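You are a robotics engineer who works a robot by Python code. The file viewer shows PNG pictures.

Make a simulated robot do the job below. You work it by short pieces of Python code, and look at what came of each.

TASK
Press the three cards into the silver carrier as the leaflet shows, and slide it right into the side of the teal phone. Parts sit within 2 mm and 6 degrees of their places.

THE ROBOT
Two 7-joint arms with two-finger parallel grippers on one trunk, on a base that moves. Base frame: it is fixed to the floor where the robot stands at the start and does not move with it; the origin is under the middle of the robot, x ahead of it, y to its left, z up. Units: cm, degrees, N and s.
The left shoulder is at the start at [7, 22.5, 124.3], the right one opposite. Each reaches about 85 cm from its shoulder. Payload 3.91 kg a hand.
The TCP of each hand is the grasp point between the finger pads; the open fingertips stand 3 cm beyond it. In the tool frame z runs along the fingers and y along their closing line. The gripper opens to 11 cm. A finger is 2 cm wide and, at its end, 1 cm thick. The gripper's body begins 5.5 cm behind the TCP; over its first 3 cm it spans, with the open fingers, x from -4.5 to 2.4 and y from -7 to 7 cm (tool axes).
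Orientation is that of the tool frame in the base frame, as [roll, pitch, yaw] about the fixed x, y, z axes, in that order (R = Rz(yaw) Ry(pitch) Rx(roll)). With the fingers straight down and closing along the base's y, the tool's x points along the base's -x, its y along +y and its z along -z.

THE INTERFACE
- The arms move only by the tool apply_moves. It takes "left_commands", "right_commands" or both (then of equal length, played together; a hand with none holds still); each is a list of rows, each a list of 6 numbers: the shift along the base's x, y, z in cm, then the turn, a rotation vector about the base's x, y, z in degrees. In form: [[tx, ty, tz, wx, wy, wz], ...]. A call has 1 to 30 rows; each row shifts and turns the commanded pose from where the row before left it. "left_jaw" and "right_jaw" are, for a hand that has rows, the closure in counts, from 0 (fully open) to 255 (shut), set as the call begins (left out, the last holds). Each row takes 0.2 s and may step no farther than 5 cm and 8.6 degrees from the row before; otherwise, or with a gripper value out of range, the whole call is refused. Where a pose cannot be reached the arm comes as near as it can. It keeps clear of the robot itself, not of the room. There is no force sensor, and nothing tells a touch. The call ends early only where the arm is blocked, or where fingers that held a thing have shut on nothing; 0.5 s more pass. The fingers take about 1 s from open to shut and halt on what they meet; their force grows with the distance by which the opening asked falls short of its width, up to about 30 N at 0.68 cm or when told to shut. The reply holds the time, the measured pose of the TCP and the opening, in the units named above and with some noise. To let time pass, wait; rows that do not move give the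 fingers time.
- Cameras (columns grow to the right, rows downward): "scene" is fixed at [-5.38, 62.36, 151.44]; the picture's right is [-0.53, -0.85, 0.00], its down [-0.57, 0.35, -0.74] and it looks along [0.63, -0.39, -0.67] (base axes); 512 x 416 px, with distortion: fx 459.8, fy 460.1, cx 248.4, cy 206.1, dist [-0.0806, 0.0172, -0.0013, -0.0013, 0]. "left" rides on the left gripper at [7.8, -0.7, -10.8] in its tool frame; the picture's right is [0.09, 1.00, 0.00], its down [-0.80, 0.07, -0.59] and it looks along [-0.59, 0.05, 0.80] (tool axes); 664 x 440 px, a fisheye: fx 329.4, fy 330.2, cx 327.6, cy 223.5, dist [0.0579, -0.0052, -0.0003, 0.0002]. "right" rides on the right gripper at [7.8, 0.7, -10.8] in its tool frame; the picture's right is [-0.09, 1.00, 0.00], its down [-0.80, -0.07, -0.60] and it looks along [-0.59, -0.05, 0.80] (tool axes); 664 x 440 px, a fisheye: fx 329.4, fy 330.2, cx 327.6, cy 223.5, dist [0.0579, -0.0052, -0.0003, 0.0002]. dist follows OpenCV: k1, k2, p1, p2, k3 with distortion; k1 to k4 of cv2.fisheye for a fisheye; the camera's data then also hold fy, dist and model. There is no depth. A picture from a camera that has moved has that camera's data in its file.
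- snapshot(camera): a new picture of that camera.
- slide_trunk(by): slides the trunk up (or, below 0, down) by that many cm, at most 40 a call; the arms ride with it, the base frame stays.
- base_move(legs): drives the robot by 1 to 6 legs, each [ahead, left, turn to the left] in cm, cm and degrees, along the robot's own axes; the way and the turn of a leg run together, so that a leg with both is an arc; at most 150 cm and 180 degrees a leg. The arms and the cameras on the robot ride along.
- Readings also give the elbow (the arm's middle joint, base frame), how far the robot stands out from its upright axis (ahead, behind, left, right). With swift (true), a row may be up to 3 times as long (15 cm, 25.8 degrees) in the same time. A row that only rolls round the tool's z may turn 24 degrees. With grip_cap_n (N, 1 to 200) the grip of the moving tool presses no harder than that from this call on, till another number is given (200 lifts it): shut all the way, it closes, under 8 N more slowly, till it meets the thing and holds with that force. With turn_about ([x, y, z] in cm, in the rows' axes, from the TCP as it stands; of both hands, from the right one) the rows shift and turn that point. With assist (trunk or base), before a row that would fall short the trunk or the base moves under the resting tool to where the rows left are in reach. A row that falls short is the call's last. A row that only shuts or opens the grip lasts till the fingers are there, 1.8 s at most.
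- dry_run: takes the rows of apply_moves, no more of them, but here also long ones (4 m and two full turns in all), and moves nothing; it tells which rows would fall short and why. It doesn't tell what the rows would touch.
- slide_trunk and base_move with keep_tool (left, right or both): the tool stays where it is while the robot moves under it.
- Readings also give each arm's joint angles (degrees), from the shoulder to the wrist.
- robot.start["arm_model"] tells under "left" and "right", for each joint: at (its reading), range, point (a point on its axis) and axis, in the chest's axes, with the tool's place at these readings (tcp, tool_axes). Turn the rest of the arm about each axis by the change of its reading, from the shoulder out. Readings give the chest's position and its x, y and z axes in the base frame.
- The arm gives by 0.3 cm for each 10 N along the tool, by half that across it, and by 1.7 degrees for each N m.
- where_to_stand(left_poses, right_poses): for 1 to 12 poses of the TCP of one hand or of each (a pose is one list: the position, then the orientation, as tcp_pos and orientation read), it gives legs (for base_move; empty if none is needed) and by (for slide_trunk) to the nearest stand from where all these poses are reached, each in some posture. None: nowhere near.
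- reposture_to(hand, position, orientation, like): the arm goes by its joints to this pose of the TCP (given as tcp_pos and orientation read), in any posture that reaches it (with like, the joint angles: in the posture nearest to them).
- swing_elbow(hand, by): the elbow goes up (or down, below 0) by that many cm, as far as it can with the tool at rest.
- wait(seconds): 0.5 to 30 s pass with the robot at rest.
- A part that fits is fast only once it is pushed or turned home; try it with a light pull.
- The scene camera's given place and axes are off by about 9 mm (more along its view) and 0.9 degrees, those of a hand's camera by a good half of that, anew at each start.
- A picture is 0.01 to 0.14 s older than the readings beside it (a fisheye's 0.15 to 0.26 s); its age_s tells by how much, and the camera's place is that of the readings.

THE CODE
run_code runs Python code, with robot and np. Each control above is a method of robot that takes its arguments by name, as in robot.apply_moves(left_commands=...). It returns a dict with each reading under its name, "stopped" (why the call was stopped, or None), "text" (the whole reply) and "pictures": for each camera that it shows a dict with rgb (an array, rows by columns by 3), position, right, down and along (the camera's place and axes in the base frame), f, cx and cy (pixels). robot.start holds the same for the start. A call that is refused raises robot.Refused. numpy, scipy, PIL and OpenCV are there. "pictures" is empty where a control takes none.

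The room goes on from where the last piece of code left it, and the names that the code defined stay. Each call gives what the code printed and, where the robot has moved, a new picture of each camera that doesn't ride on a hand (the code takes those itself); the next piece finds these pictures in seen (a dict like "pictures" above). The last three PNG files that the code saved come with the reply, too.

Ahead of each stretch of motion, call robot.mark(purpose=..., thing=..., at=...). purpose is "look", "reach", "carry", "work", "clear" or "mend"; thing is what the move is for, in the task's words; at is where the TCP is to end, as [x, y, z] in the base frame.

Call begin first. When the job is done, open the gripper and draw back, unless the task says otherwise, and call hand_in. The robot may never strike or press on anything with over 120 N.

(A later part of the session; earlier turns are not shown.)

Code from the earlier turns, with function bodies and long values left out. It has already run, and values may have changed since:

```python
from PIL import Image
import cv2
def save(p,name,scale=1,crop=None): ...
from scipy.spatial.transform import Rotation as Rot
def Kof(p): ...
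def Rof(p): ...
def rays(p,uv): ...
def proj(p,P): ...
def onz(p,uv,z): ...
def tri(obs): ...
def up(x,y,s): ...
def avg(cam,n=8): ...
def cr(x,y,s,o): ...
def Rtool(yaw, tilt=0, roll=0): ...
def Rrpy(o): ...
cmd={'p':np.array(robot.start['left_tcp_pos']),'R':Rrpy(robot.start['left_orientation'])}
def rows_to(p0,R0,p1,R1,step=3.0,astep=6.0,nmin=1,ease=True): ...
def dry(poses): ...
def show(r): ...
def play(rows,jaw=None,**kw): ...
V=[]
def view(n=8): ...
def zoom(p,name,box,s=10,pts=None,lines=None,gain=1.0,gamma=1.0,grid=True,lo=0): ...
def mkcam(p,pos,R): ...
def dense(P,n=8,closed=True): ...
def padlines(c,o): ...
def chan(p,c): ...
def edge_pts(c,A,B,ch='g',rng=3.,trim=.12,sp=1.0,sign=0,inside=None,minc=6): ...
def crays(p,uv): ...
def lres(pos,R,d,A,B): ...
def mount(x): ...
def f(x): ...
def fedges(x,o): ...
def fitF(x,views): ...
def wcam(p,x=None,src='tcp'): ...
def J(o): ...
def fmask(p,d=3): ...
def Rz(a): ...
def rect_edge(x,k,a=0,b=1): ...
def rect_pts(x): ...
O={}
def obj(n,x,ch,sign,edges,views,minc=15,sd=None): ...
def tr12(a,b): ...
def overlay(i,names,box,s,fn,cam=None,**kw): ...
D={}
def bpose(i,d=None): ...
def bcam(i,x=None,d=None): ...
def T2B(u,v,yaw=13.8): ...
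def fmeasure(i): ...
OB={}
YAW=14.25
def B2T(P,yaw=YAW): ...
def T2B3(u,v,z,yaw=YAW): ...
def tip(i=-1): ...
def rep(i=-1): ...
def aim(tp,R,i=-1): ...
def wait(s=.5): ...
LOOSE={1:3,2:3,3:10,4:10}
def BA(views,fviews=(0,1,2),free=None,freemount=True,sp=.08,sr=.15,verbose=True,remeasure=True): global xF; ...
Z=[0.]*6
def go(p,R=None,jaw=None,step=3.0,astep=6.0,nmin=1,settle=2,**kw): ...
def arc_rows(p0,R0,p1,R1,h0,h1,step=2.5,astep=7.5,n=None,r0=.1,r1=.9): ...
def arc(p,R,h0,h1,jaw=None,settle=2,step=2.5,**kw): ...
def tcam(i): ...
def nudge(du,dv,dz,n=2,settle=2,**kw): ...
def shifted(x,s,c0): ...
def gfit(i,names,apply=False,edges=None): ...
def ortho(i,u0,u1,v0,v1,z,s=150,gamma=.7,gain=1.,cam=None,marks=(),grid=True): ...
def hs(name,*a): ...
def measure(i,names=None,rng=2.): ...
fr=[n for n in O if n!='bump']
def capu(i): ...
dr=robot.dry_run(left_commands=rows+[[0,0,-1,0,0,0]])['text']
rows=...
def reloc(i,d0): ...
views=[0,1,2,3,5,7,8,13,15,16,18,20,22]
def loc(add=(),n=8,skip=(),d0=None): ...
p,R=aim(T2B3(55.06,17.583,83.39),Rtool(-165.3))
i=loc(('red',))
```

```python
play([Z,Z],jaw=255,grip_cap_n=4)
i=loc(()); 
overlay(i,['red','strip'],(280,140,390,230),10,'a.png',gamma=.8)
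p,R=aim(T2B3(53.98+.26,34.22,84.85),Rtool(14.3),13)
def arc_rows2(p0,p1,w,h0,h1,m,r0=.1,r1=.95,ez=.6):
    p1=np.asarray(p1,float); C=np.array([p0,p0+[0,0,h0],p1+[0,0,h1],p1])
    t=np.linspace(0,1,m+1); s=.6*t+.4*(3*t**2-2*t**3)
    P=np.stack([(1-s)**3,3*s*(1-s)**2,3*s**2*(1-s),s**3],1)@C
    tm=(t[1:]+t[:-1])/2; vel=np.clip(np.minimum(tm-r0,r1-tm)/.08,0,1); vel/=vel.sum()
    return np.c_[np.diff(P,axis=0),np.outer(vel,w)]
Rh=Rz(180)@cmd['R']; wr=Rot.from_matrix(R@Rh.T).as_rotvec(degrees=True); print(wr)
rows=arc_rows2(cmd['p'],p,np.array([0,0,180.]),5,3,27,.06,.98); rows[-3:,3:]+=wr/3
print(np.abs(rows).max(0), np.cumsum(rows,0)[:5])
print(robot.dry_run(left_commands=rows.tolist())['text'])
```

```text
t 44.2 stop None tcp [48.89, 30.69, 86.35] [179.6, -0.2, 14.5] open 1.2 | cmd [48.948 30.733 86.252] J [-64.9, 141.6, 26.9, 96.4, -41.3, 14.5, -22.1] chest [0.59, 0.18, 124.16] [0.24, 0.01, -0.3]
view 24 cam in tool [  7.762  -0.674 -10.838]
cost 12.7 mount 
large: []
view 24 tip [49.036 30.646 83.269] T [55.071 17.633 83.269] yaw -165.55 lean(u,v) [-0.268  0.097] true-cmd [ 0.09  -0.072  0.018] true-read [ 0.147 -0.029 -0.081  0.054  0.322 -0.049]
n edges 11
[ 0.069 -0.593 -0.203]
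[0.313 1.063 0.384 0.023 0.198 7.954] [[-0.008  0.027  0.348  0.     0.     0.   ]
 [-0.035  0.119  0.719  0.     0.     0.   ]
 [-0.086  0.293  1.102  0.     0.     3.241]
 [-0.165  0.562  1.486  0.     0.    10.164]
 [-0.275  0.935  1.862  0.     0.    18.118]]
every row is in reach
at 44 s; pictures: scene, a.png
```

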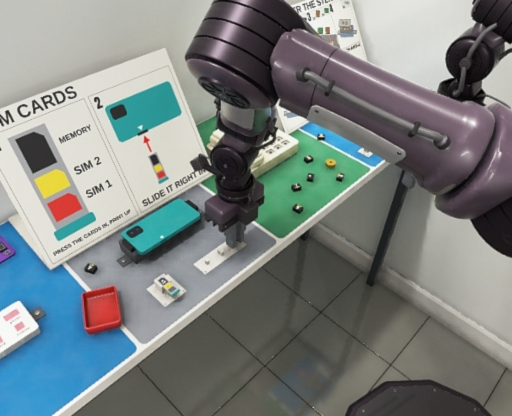

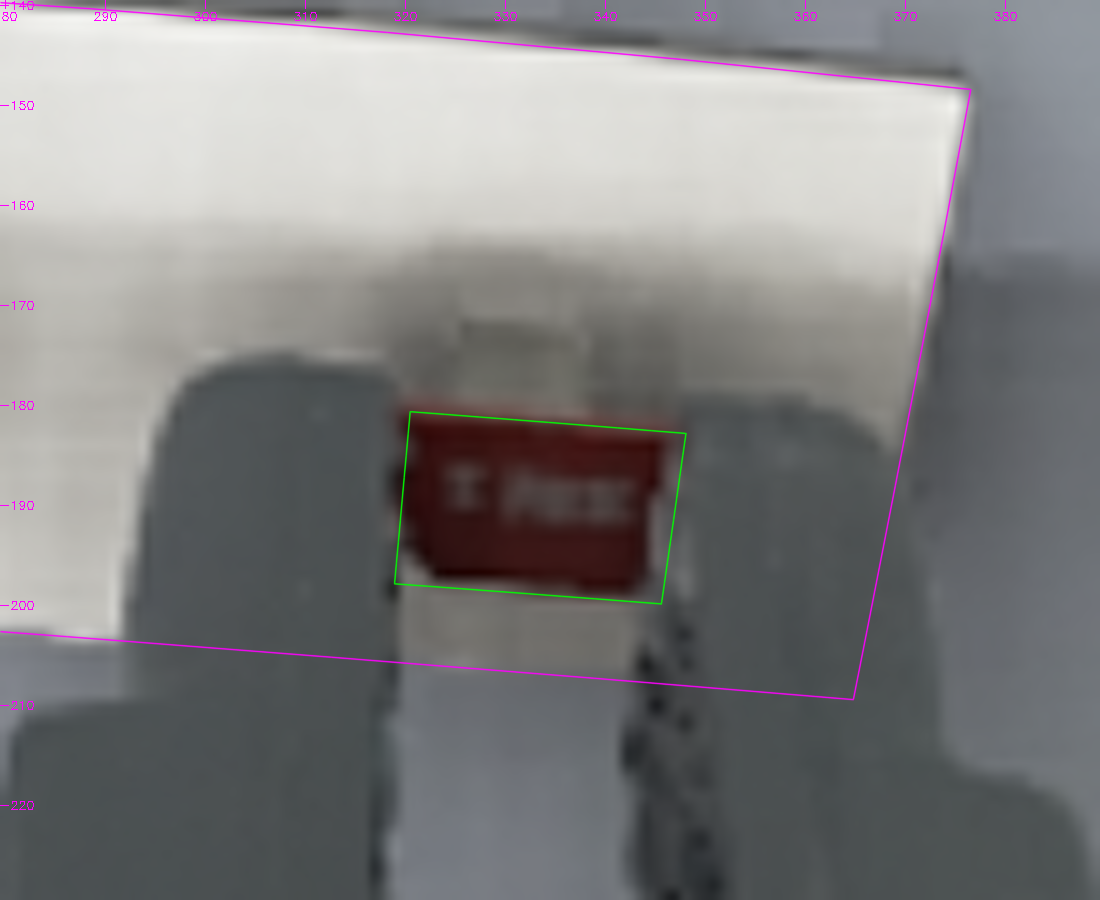

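```python
robot.mark(purpose='carry',thing='red SIM 1 card',at=[float(p[0]),float(p[1]),87.35])
play(rows.tolist()+[Z]*3)
i=loc(())
overlay(i,list(O),(0,0,664,440),2,'b.png',grid=False); overlay(i,['k1','plate'],(280,135,390,245),10,'a.png',gamma=.7)
mk=[rect_pts(O[k]['x']) for k in('k1','k2','k3')]
hs('c.png',*[ortho(j,52.4,58.2,33,35.5,84.15,s=180,gamma=g,marks=mk) for j,g in((7,.8),(22,1),(i,.7))])
```

```text
t 50.3 stop None tcp [44.06, 46.44, 87.74] [179.8, 0.2, -165.6] open 1.21 | cmd [44.254 46.69  87.795] J [-55.8, 117.8, 21.2, 92.3, -51.6, 13.3, 129.9] chest [0.47, 0.21, 124.28] [0.24, 0.01, -0.3]
view 25 cam in tool [  7.443  -0.55  -10.988]
cost 13.7 mount 
large: []
view 25 tip [44.203 46.524 84.795] T [54.295 34.211 84.795] yaw 14.38 lean(u,v) [ 0.174 -0.197] true-cmd [-0.059 -0.177 -0.   ] true-read [ 0.136  0.072  0.055 -0.027 -0.004 -0.021]
n edges 10
at 50 s; pictures: scene, b.png, a.png, c.png
```

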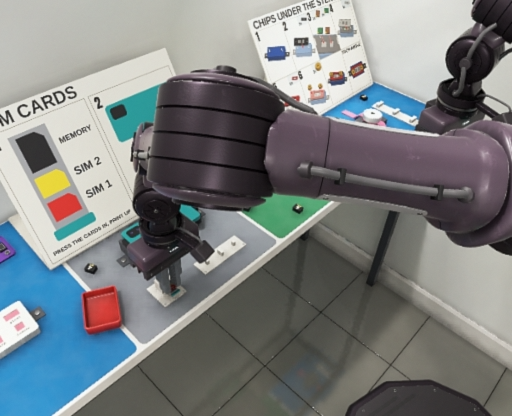

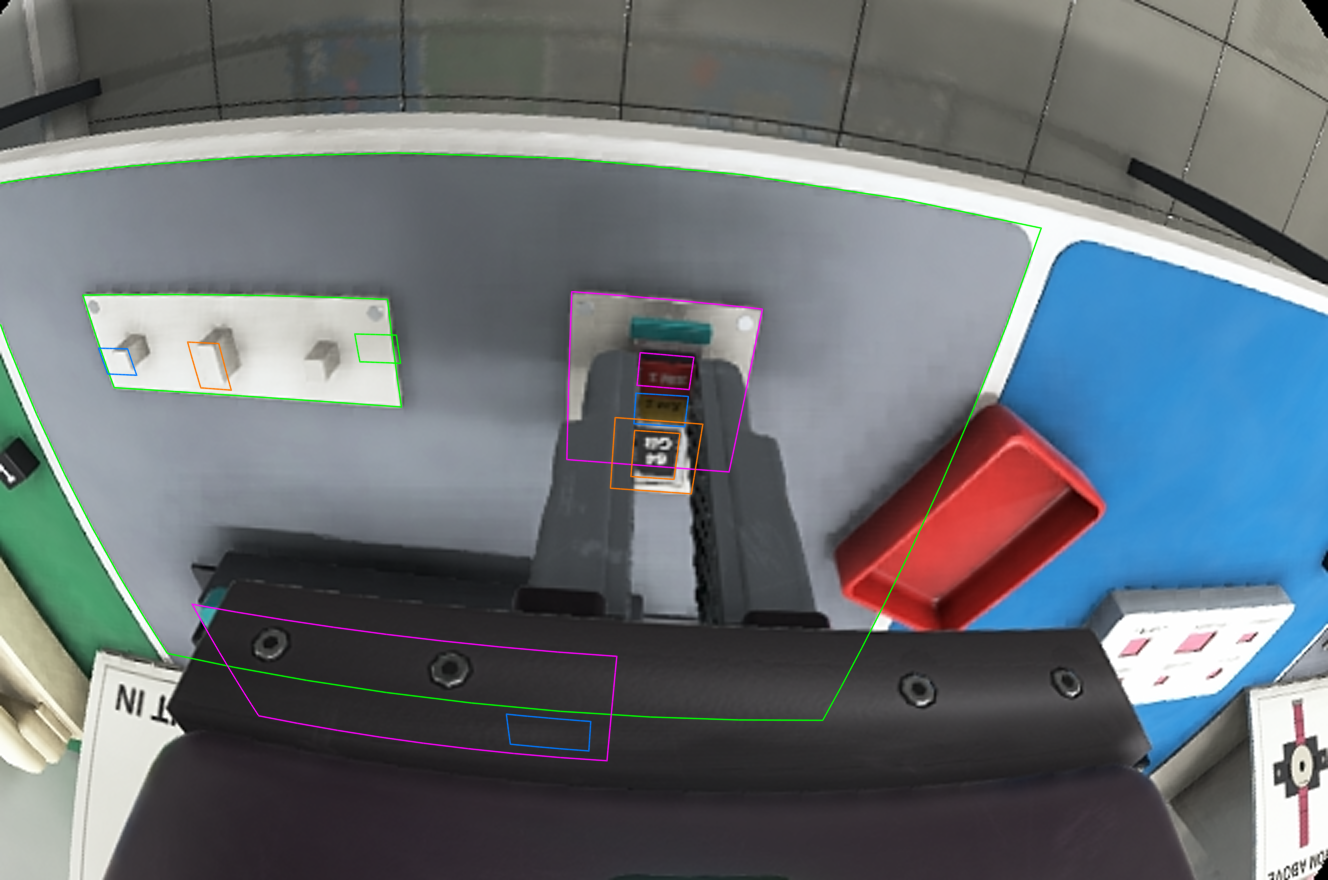

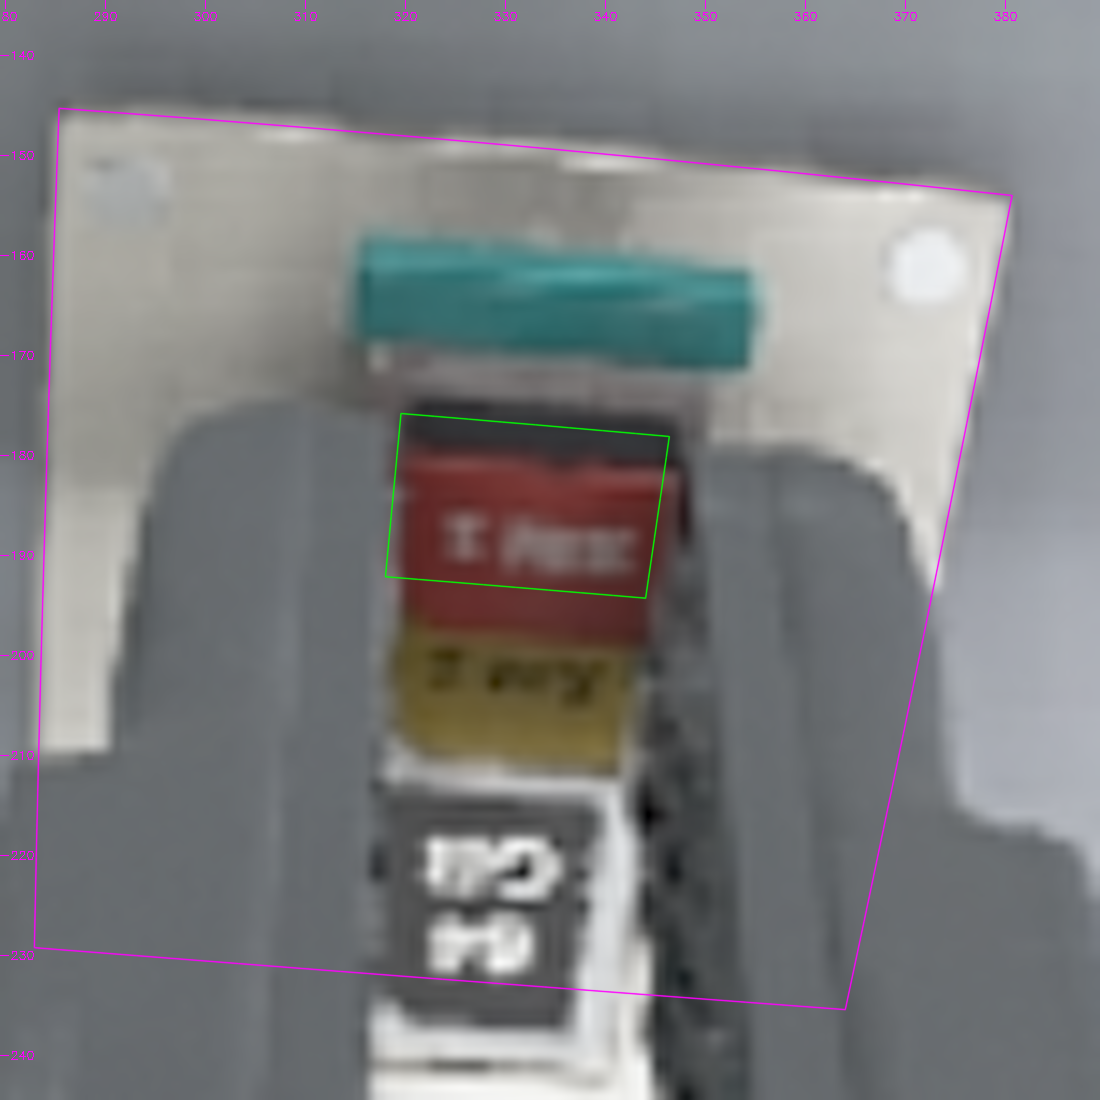

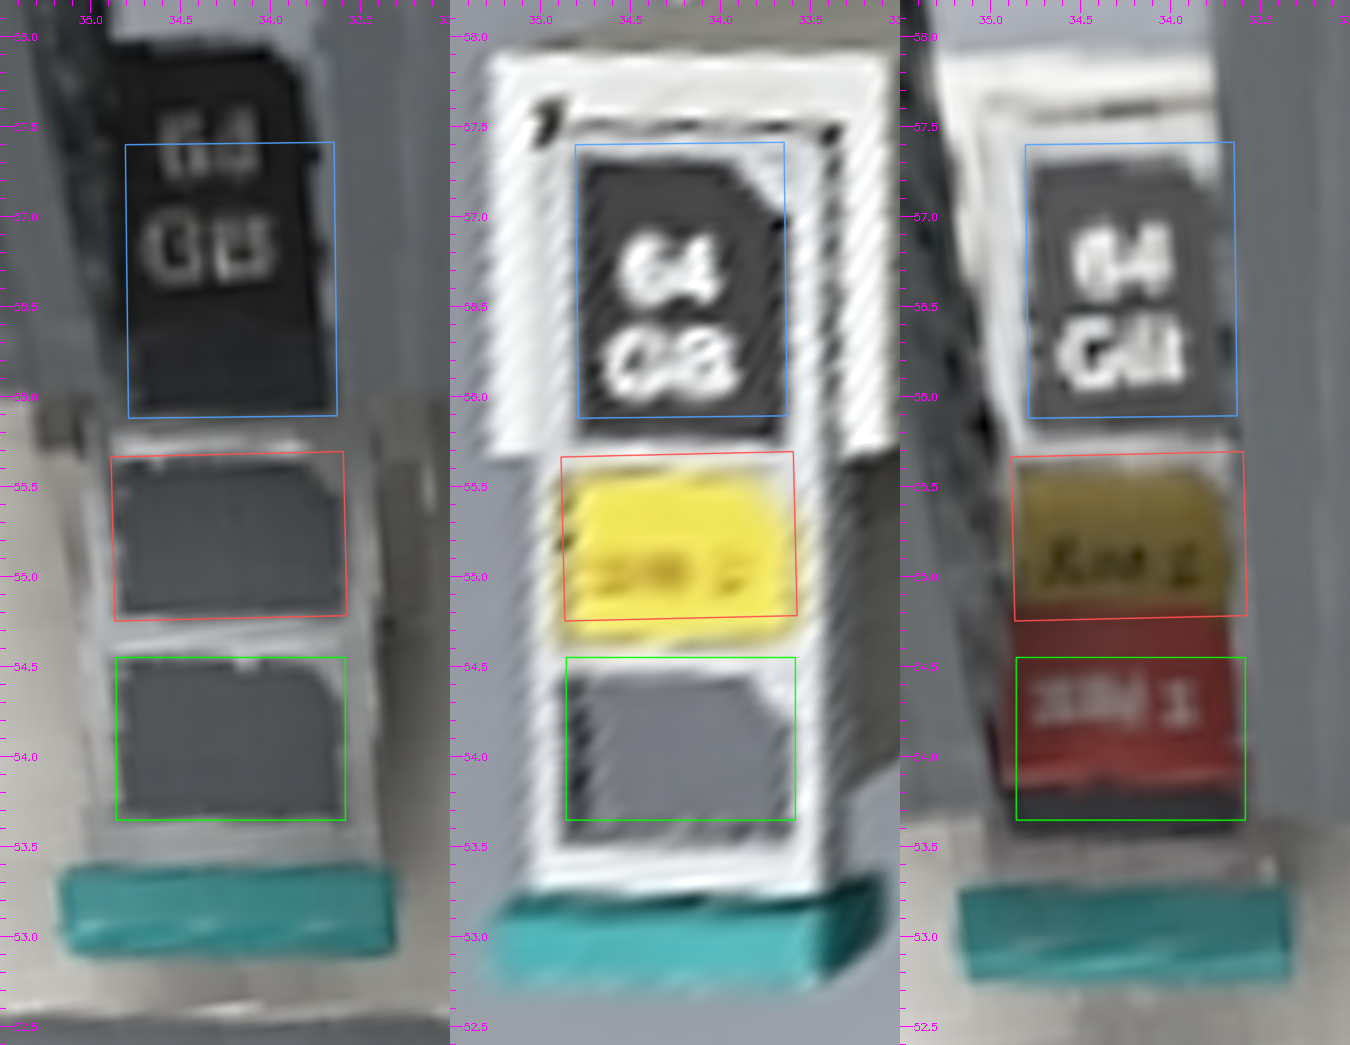

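```python
c=tcam(24); zc=3.015
for nm,A,B in(('near',[.77,-.4,zc],[.77,.4,zc]),('far',[-.16,-.25,zc],[-.16,.4,zc])):
    e=edge_pts(c,A,B,'G',3,0,1,-1,[.3,0,zc],10); P=onz(c,e,zc); print(nm,P.mean(0),len(e))
nudge(.04,.02,-.41,n=3)
i=loc(())
hs('c.png',*[ortho(j,52.4,58.2,33,35.5,84.15,s=180,gamma=g,marks=mk) for j,g in((7,.8),(25,.7),(i,.7))])
```

```text
near [0.747 0.001 3.015] 17
far [-0.151  0.075  3.015] 13
t 51.4 stop None tcp [44.37, 46.58, 87.37] [179.8, 0.2, -165.6] open 1.21 | cmd [44.288 46.719 87.385] J [-56.6, 118.0, 21.3, 91.9, -51.0, 13.3, 129.9] chest [0.48, 0.21, 124.28] [0.24, 0.01, -0.3]
view 26 cam in tool [  7.847  -0.632 -10.86 ]
cost 12.8 mount 
large: []
view 26 tip [44.234 46.544 84.455] T [54.33  34.224 84.455] yaw 14.29 lean(u,v) [ 0.163 -0.148] true-cmd [-0.06  -0.185  0.07 ] true-read [-0.141 -0.046  0.085 -0.049  0.041 -0.105]
n edges 10
at 51 s; pictures: scene, c.png
```

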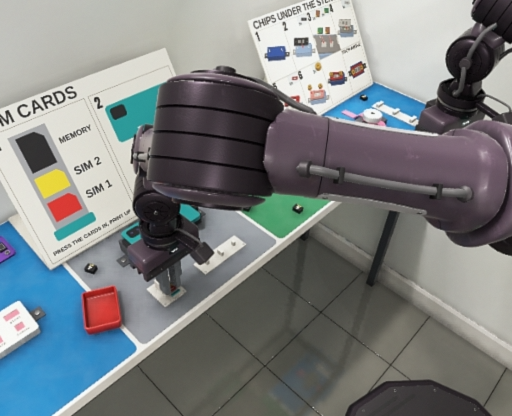

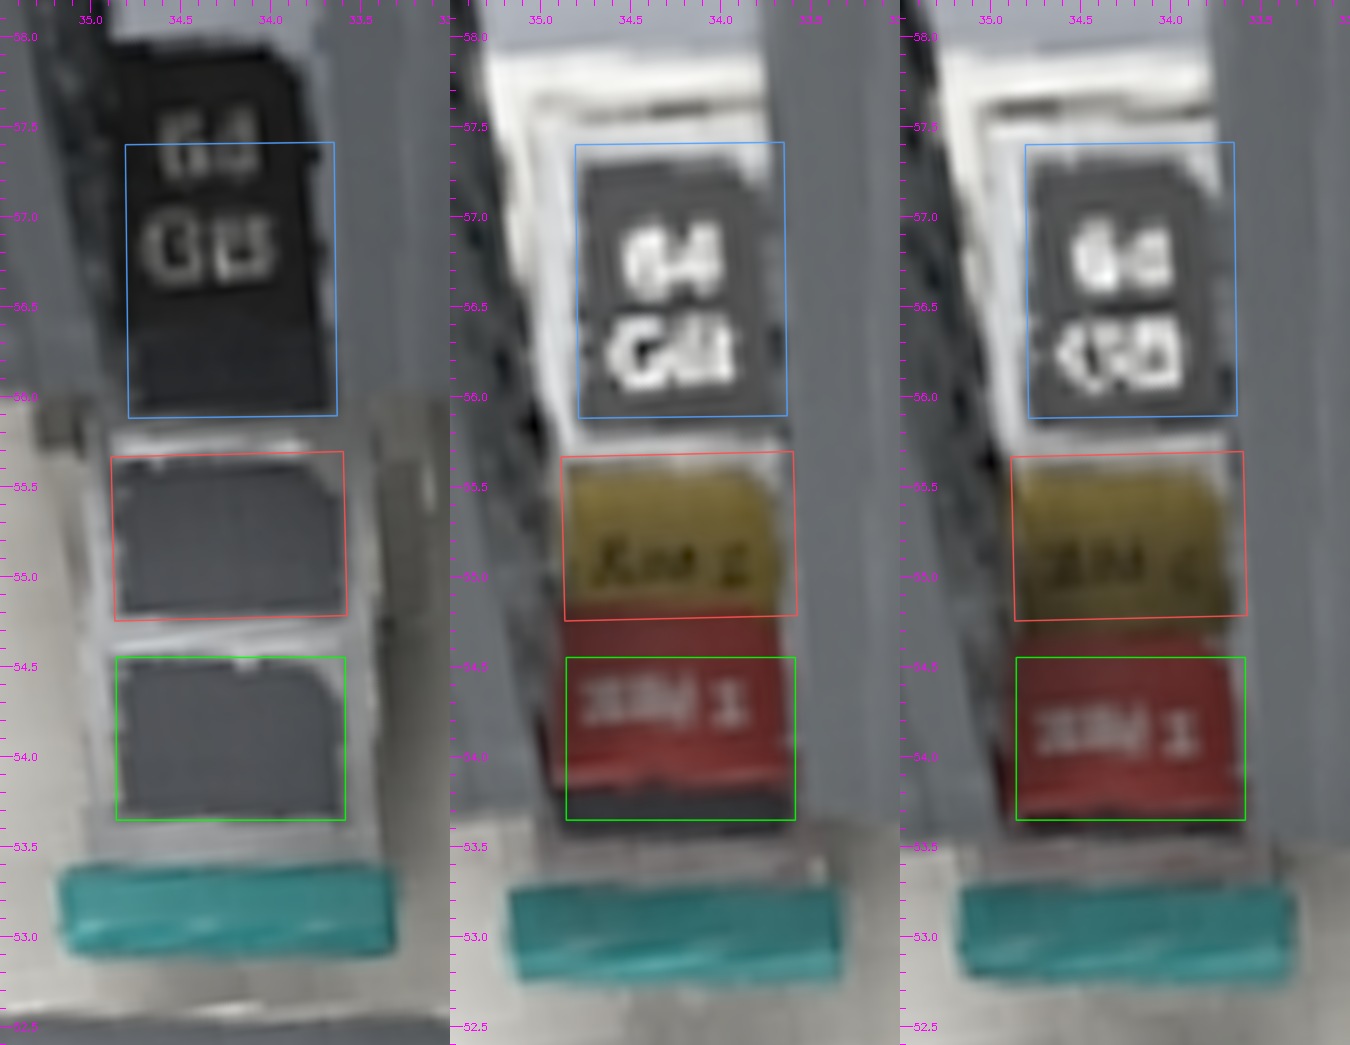

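```python
robot.mark(purpose='clear',thing='red SIM 1 card',at=[float(x) for x in cmd['p']])
play([Z,Z,Z],jaw=J(1.62))
i=loc(())
hs('c.png',*[ortho(j,52.4,58.2,33,35.5,84.15,s=180,gamma=g) for j,g in((7,.8),(26,.7),(i,.7))])
```

```text
t 53.2 stop None tcp [44.29, 46.54, 87.32] [179.6, 0.2, -165.6] open 1.54 | cmd [44.288 46.719 87.385] J [-56.7, 118.1, 21.4, 92.1, -51.0, 13.1, 130.1] chest [0.48, 0.21, 124.28] [0.24, 0.01, -0.3]
view 27 cam in tool [  7.728  -0.779 -10.973]
cost 14.6 mount 
large: []
view 27 tip [44.211 46.511 84.435] T [54.3   34.197 84.435] yaw 14.31 lean(u,v) [ 0.187 -0.116] true-cmd [-0.081 -0.219  0.049] true-read [-0.082 -0.04   0.115 -0.227  0.029 -0.086]
n edges 10
at 53 s; pictures: scene, c.png
```

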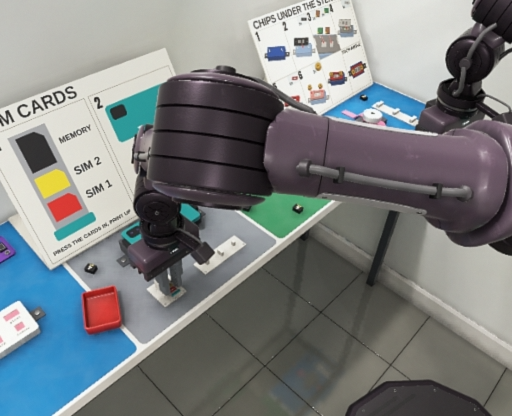

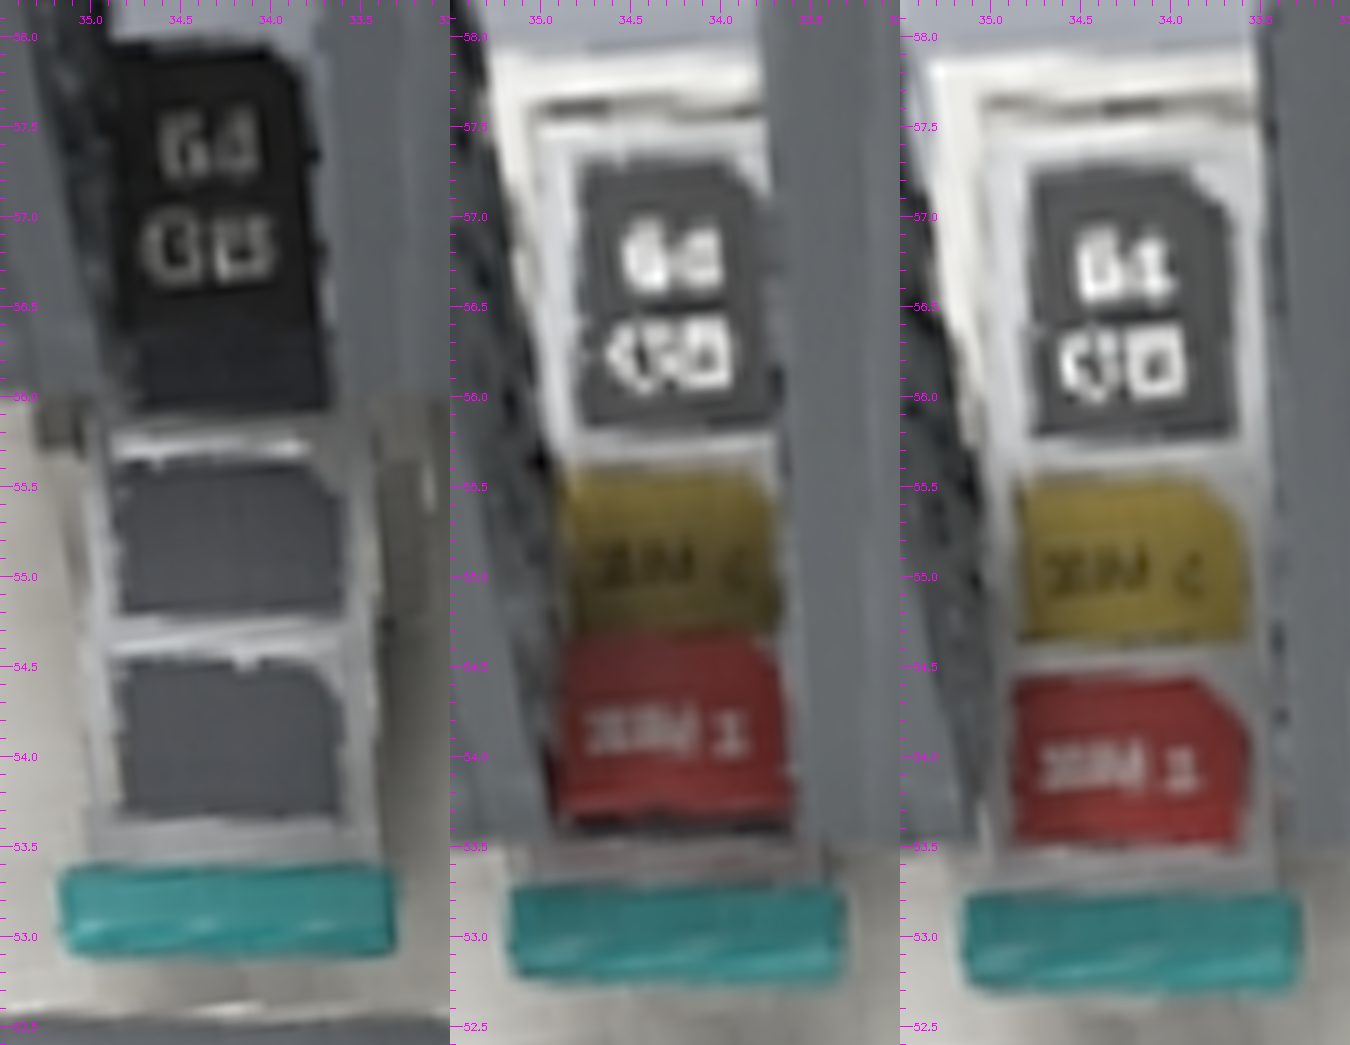

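```python
robot.mark(purpose='work',thing='red SIM 1 card',at=[44.4,46.6,87.35])
d=T2B3(.17,0.01,0)
play([[0,0,.28,0,0,0],[d[0],d[1],.22,0,0,0]])
play([Z,[0,0,-.25,0,0,0],[0,0,-.22,0,0,0],[0,0,-.2,0,0,0],[0,0,-.18,0,0,0],[0,0,-.15,0,0,0],Z,Z],jaw=255)
i=loc(())
hs('a.png',*[ortho(j,52.4,58.2,33,35.5,84.15,s=180,gamma=.8) for j in(27,i)])
```

```text
t 54.1 stop None tcp [44.34, 46.68, 87.77] [179.6, 0.2, -165.6] open 1.54 | cmd [44.45  46.77  87.885] J [-55.9, 118.1, 21.3, 92.1, -51.7, 13.4, 130.0] chest [0.49, 0.21, 124.28] [0.24, 0.01, -0.3]
t 56.6 stop None tcp [44.5, 46.49, 87.34] [179.6, 0.1, -165.6] open 0.0 | cmd [44.45  46.77  86.885] J [-57.5, 118.7, 21.6, 91.2, -50.7, 13.7, 130.2] chest [0.27, 0.3, 124.25] [0.24, 0.01, -0.3]
view 28 cam in tool [  7.896  -0.473 -10.797]
cost 15.1 mount 
large: []
view 28 tip [44.298 46.544 84.355] T [54.392 34.208 84.355] yaw 14.34 lean(u,v) [ 0.338 -0.17 ] true-cmd [-0.157 -0.246  0.469] true-read [-0.207  0.035  0.015 -0.043 -0.083 -0.056]
n edges 10
at 57 s; pictures: scene, a.png
```

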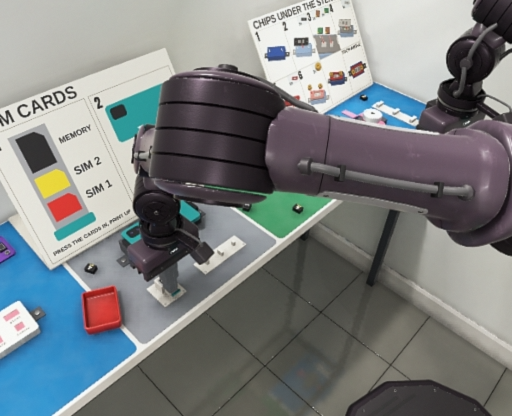

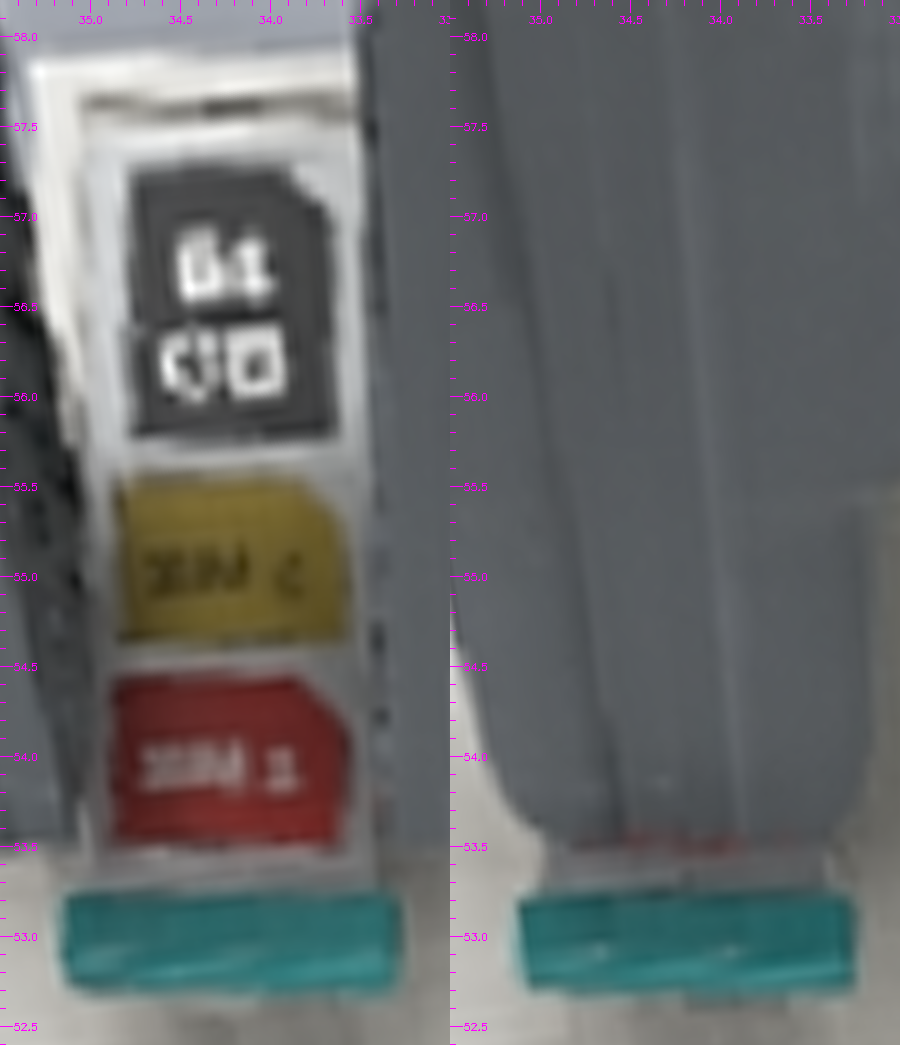

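```python
for j in(9,10,11,12,14,17,19,21): 
    BA([j],free=[],freemount=False,verbose=False,fviews=()); BA([j],free=[],freemount=False,verbose=False,fviews=())
def front(i,u,v0,v1,z0,z1,s=200,gamma=.7,gain=1.,marks=()):
    c=bcam(i); zs=np.arange(z1,z0,-1/s); vs=np.arange(v1,v0,-1/s); Zz,W=np.meshgrid(zs,vs,indexing='ij')
    P=np.stack([np.full_like(W,u),W,Zz],-1).reshape(-1,3)@Rz(YAW).T; q=proj(c,P).reshape(*W.shape,2).astype(np.float32)
    a=cv2.remap(np.asarray(c['rgb'],np.float32),q[...,0],q[...,1],cv2.INTER_CUBIC); a=(255*np.clip(a*gain/255,0,1)**gamma).astype(np.uint8).copy()
    for z in np.arange(np.ceil(z0*10),z1*10):
        y=int(round((z1-z/10)*s)); cv2.line(a,(0,y),(12 if z%5==0 else 5,y),(255,0,255),1)
        if z%5==0: cv2.putText(a,'%.1f'%(z/10),(13,y+4),0,.35,(255,0,255),1)
    for v in np.arange(np.ceil(v0*10),v1*10):
        x=int(round((v1-v/10)*s)); cv2.line(a,(x,0),(x,12 if v%5==0 else 5),(255,0,255),1)
        if v%5==0: cv2.putText(a,'%.1f'%(v/10),(x-12,23),0,.35,(255,0,255),1)
    cv2.putText(a,str(i),(a.shape[1]-30,a.shape[0]-8),0,.5,(255,255,0),1)
    return a
ims=[front(j,63.52,27.2,30.0,84.4,85.9,s=180) for j in(1,2,7,11,13,15,16,18,20)]
Image.fromarray(np.vstack([np.hstack(ims[k:k+3]) for k in(0,3,6)])).save('a.png')
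```

```text
at 57 s; pictures: a.png
```

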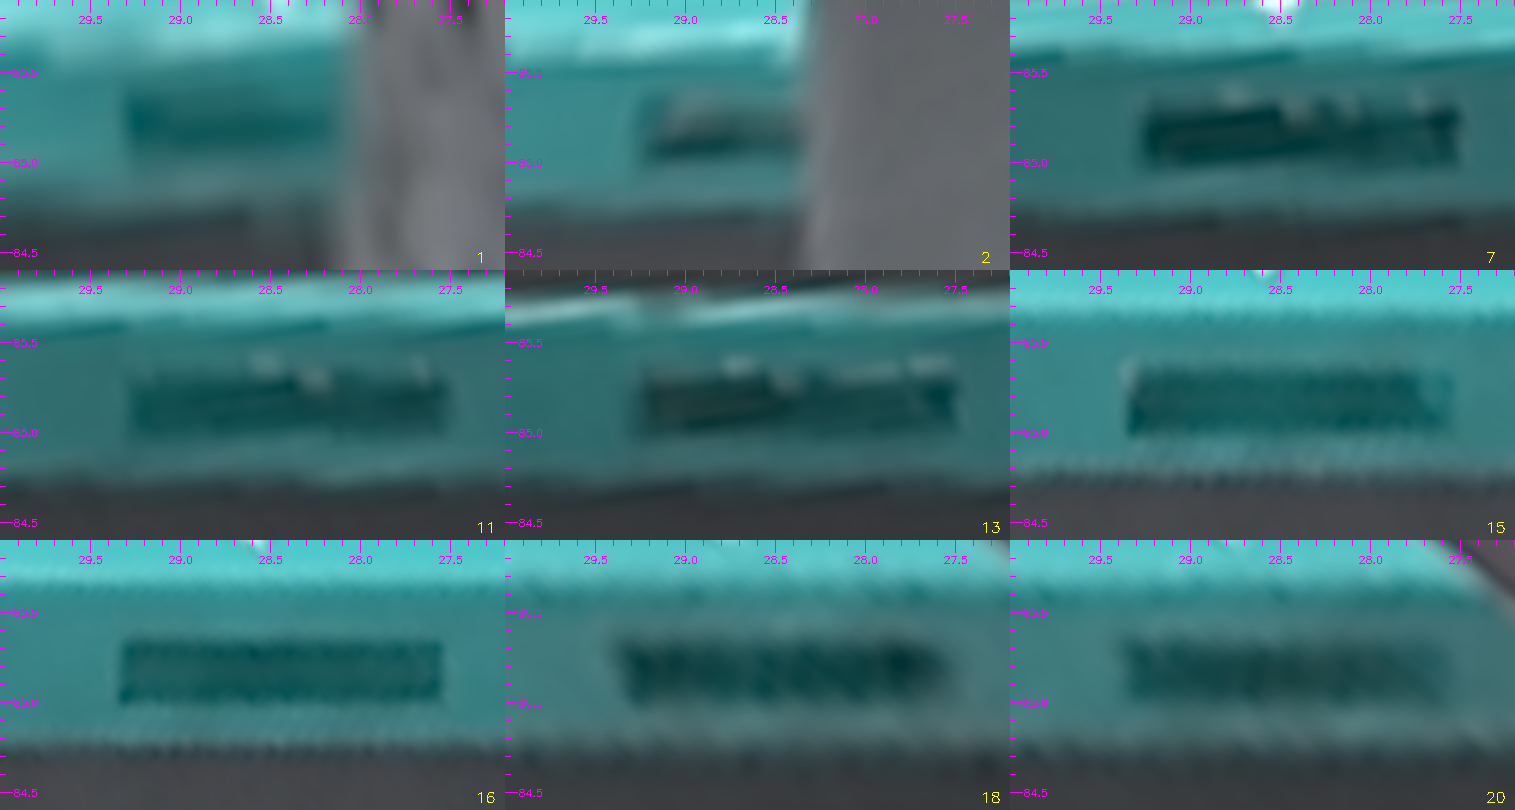

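```python
def side(i,v,u0,u1,z0,z1,s=200,gamma=.7,gain=1.,cam=None):
    c=cam or bcam(i); zs=np.arange(z1,z0,-1/s); us=np.arange(u0,u1,1/s); Zz,U=np.meshgrid(zs,us,indexing='ij')
    P=np.stack([U,np.full_like(U,v),Zz],-1).reshape(-1,3)@Rz(YAW).T; q=proj(c,P).reshape(*U.shape,2).astype(np.float32)
    a=cv2.remap(np.asarray(c['rgb'],np.float32),q[...,0],q[...,1],cv2.INTER_CUBIC); a=(255*np.clip(a*gain/255,0,1)**gamma).astype(np.uint8).copy()
    for z in np.arange(np.ceil(z0*10),z1*10):
        y=int(round((z1-z/10)*s)); cv2.line(a,(0,y),(12 if z%5==0 else 5,y),(255,0,255),1)
        if z%5==0: cv2.putText(a,'%.1f'%(z/10),(13,y+4),0,.35,(255,0,255),1)
    for u in np.arange(np.ceil(u0*10),u1*10):
        x=int(round((u/10-u0)*s)); cv2.line(a,(x,0),(x,12 if u%5==0 else 5),(255,0,255),1)
        if u%5==0: cv2.putText(a,'%.1f'%(u/10),(x-12,23),0,.35,(255,0,255),1)
    cv2.putText(a,'%s v=%.2f'%(i,v),(a.shape[1]-120,a.shape[0]-8),0,.5,(255,255,0),1)
    return a
ims=[side(j,v_,52.6,55.2,83.4,84.7,gamma=g) for j,v_,g in((3,33.31,.8),(5,33.31,.8),(22,33.31,.8),(3,33.44,.8),(5,33.44,.8),(22,33.44,.8),(18,35.13,1),(19,35.13,1),(21,35.13,1),(18,35.0,1.3),(19,35.0,1.3),(20,35.0,1.3))]
Image.fromarray(np.vstack([np.hstack(ims[k:k+3]) for k in(0,3,6,9)])).save('a.png')
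for j in(22,23,24):
    c=bcam(j); e=edge_pts(c,T2B3(63.54,27,85.5),T2B3(63.54,32,85.5),'R',3,0,1,-1,T2B3(65,30,85.5),10)
    e=e[(e[:,1]>3)&(e[:,0]>3)]
    if len(e): print(j,B2T(c['position']),[np.median(B2T(onz(c,e,z))[:,0]) for z in(84.75,85.55)],len(e))
```

```text
22 [63.334 18.579 97.463] [np.float64(63.60547409650113), np.float64(63.588395546057654)] 83
23 [63.144 18.618 96.338] [np.float64(63.62858696673472), np.float64(63.59513510421409)] 77
24 [63.162 18.67  96.301] [np.float64(63.62721488600601), np.float64(63.59497160205557)] 73
at 57 s; pictures: a.png
```

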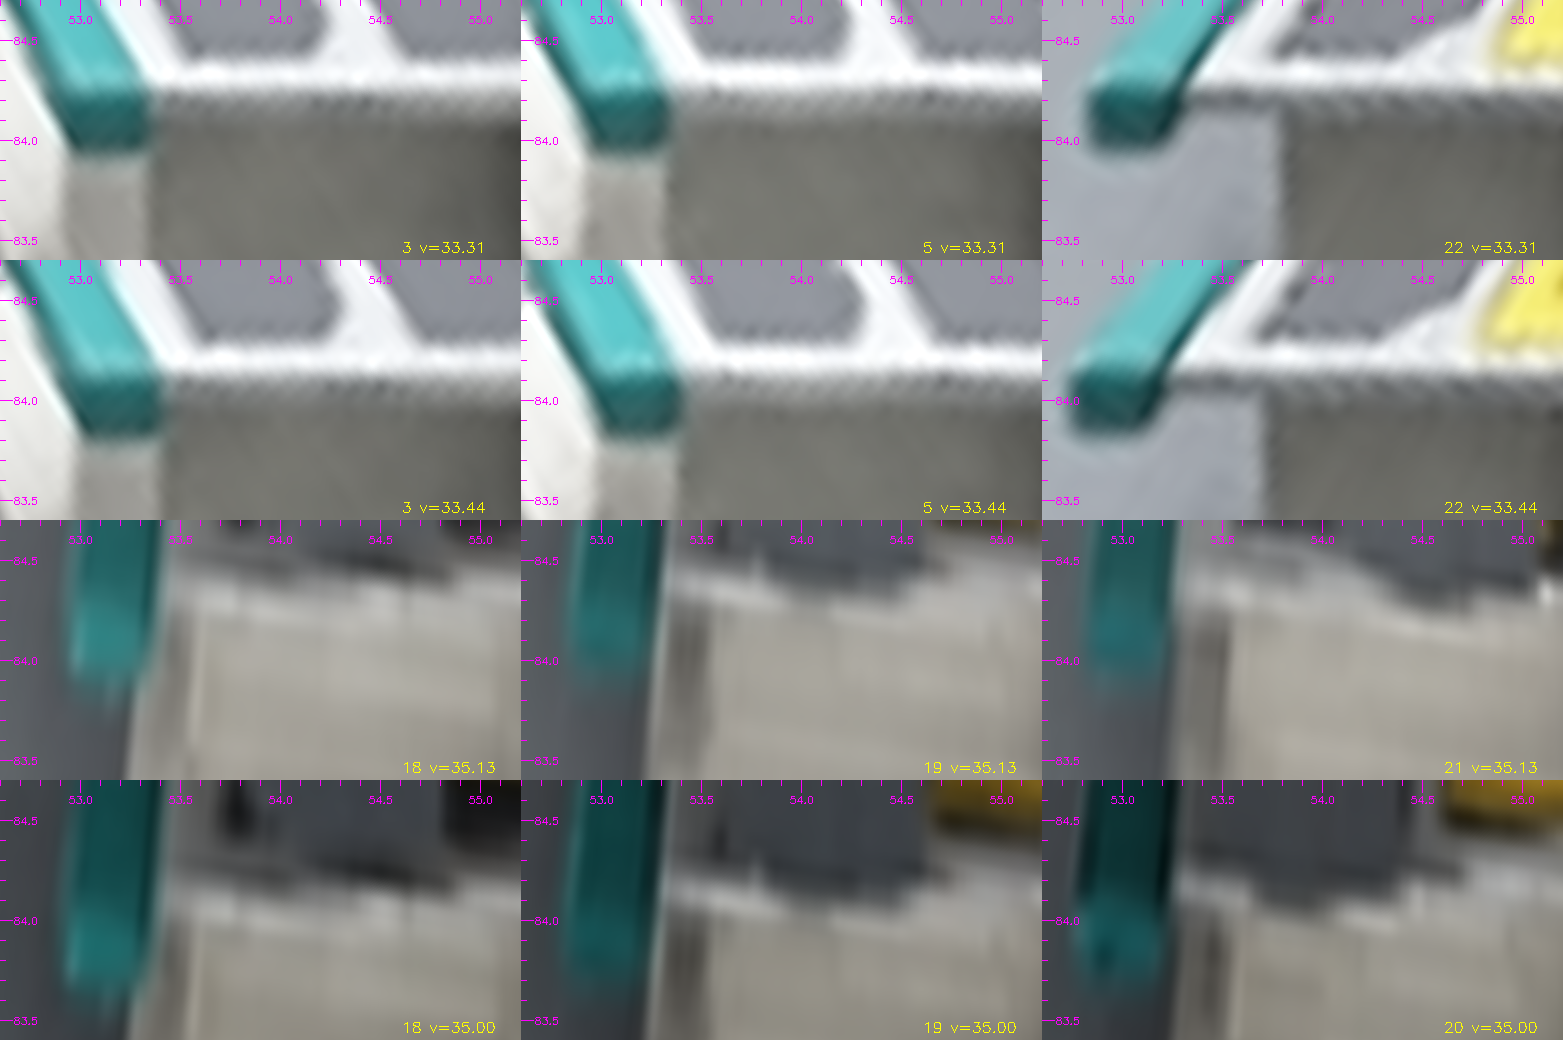

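```python
p,R=aim(T2B3(52.42,34.2,83.85),Rtool(14.3),27)
robot.mark(purpose='reach',thing='silver carrier',at=[float(x) for x in p])
play([[0,0,.5,0,0,0],[0,0,.5,0,0,0]])
rows=arc_rows(cmd['p'],cmd['R'],p,R,.4,1.5,n=9)
play(rows+[Z,Z],jaw=J(2.8))
i=loc(())
hs('a.png',*[ortho(j,52.4,58.2,33,35.5,84.15,s=180,gamma=.9) for j in(13,27,i)]); zoom(V[i],'b.png',(280,160,390,290),8,gamma=.8)
```

```text
t 57.5 stop None tcp [44.3, 46.58, 87.97] [179.6, 0.0, -165.6] open 0.0 | cmd [44.45  46.77  87.885] J [-55.8, 118.1, 21.3, 91.9, -51.8, 13.8, 129.8] chest [0.43, 0.22, 124.32] [0.24, 0.01, -0.3]
t 60.4 stop None tcp [42.34, 46.13, 86.75] [-179.8, 0.1, -165.6] open 2.79 | cmd [42.469 46.27  86.801] J [-54.3, 114.7, 19.7, 95.8, -51.3, 10.4, 129.6] chest [0.46, 0.25, 124.33] [0.24, 0.01, -0.3]
view 29 cam in tool [  7.844  -0.745 -10.911]
cost 19.7 mount 
large: [(29, 'plate', 'n', -0.43)]
view 29 tip [42.352 46.042 83.887] T [52.382 34.2   83.887] yaw 14.27 lean(u,v) [-0.313 -0.009] true-cmd [-0.122 -0.212  0.087] true-read [ 0.008 -0.072  0.137 -0.132  0.06  -0.127]
n edges 9
at 60 s; pictures: scene, a.png, b.png
```

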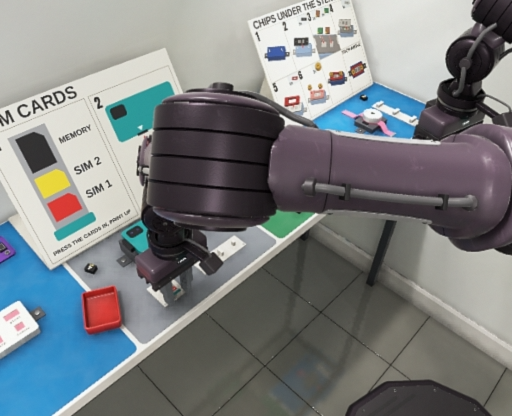

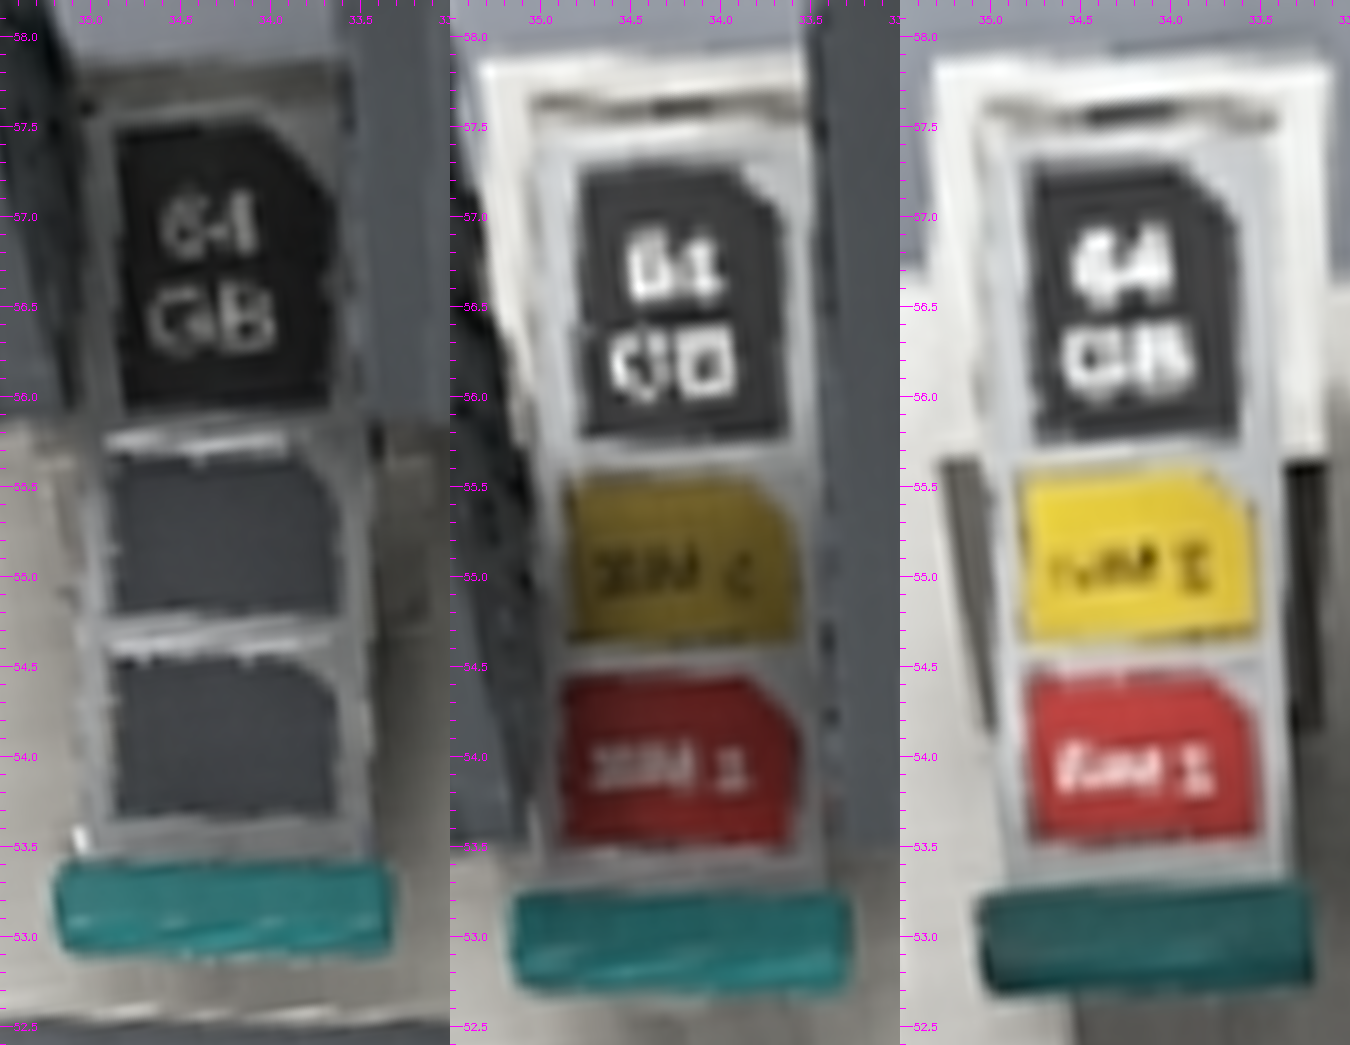

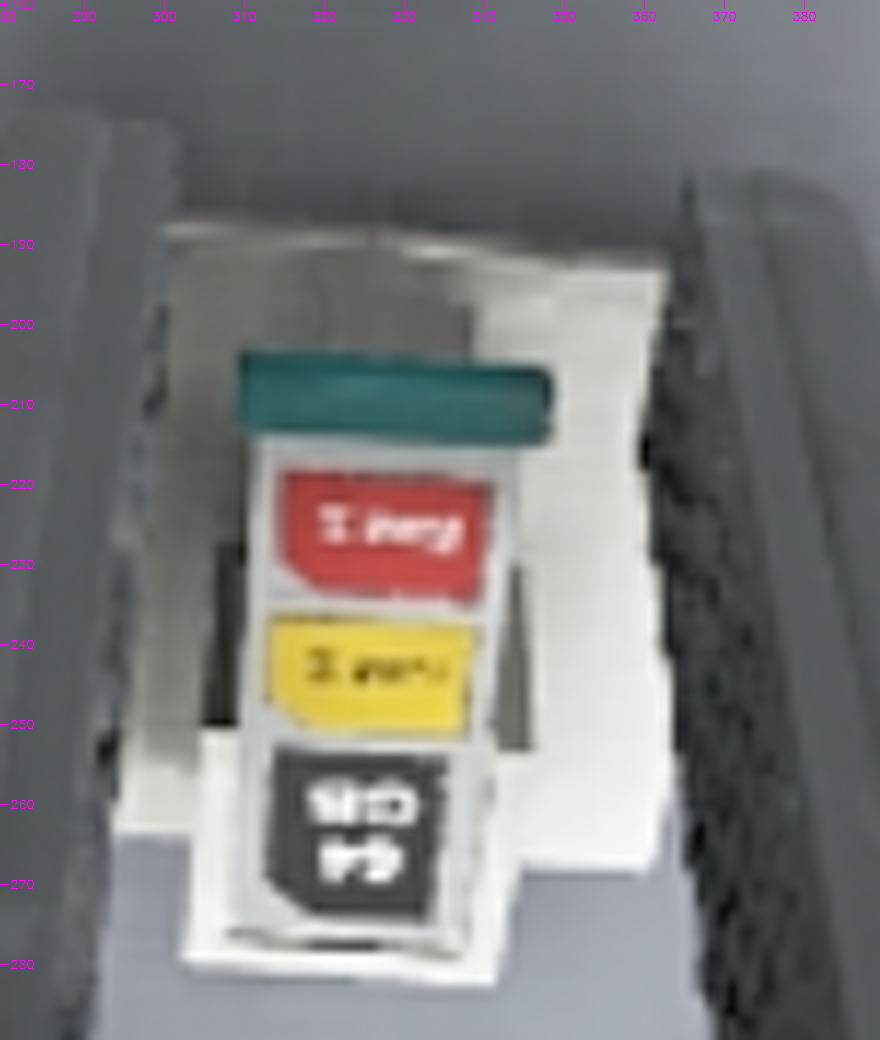

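```python
play([Z,Z,Z],jaw=255,grip_cap_n=15)
i=loc(())
hs('a.png',*[ortho(j,52.4,58.2,33,35.5,84.15,s=180,gamma=.9) for j in(29,i)]); zoom(V[i],'b.png',(280,160,390,290),8,gamma=.8)
```

```text
t 62.0 stop None tcp [42.37, 46.11, 86.79] [-179.7, 0.1, -165.7] open 1.83 | cmd [42.469 46.27  86.801] J [-54.5, 114.9, 19.8, 95.5, -51.4, 10.8, 129.6] chest [0.43, 0.24, 124.33] [0.24, 0.01, -0.3]
view 30 cam in tool [  7.666  -0.812 -10.779]
cost 14.5 mount 
large: []
view 30 tip [42.402 45.998 83.889] T [52.42  34.145 83.889] yaw 14.21 lean(u,v) [-0.319  0.011] true-cmd [-0.07  -0.255  0.088] true-read [ 0.029 -0.096  0.099 -0.046  0.103 -0.093]
n edges 8
at 62 s; pictures: scene, a.png, b.png
```

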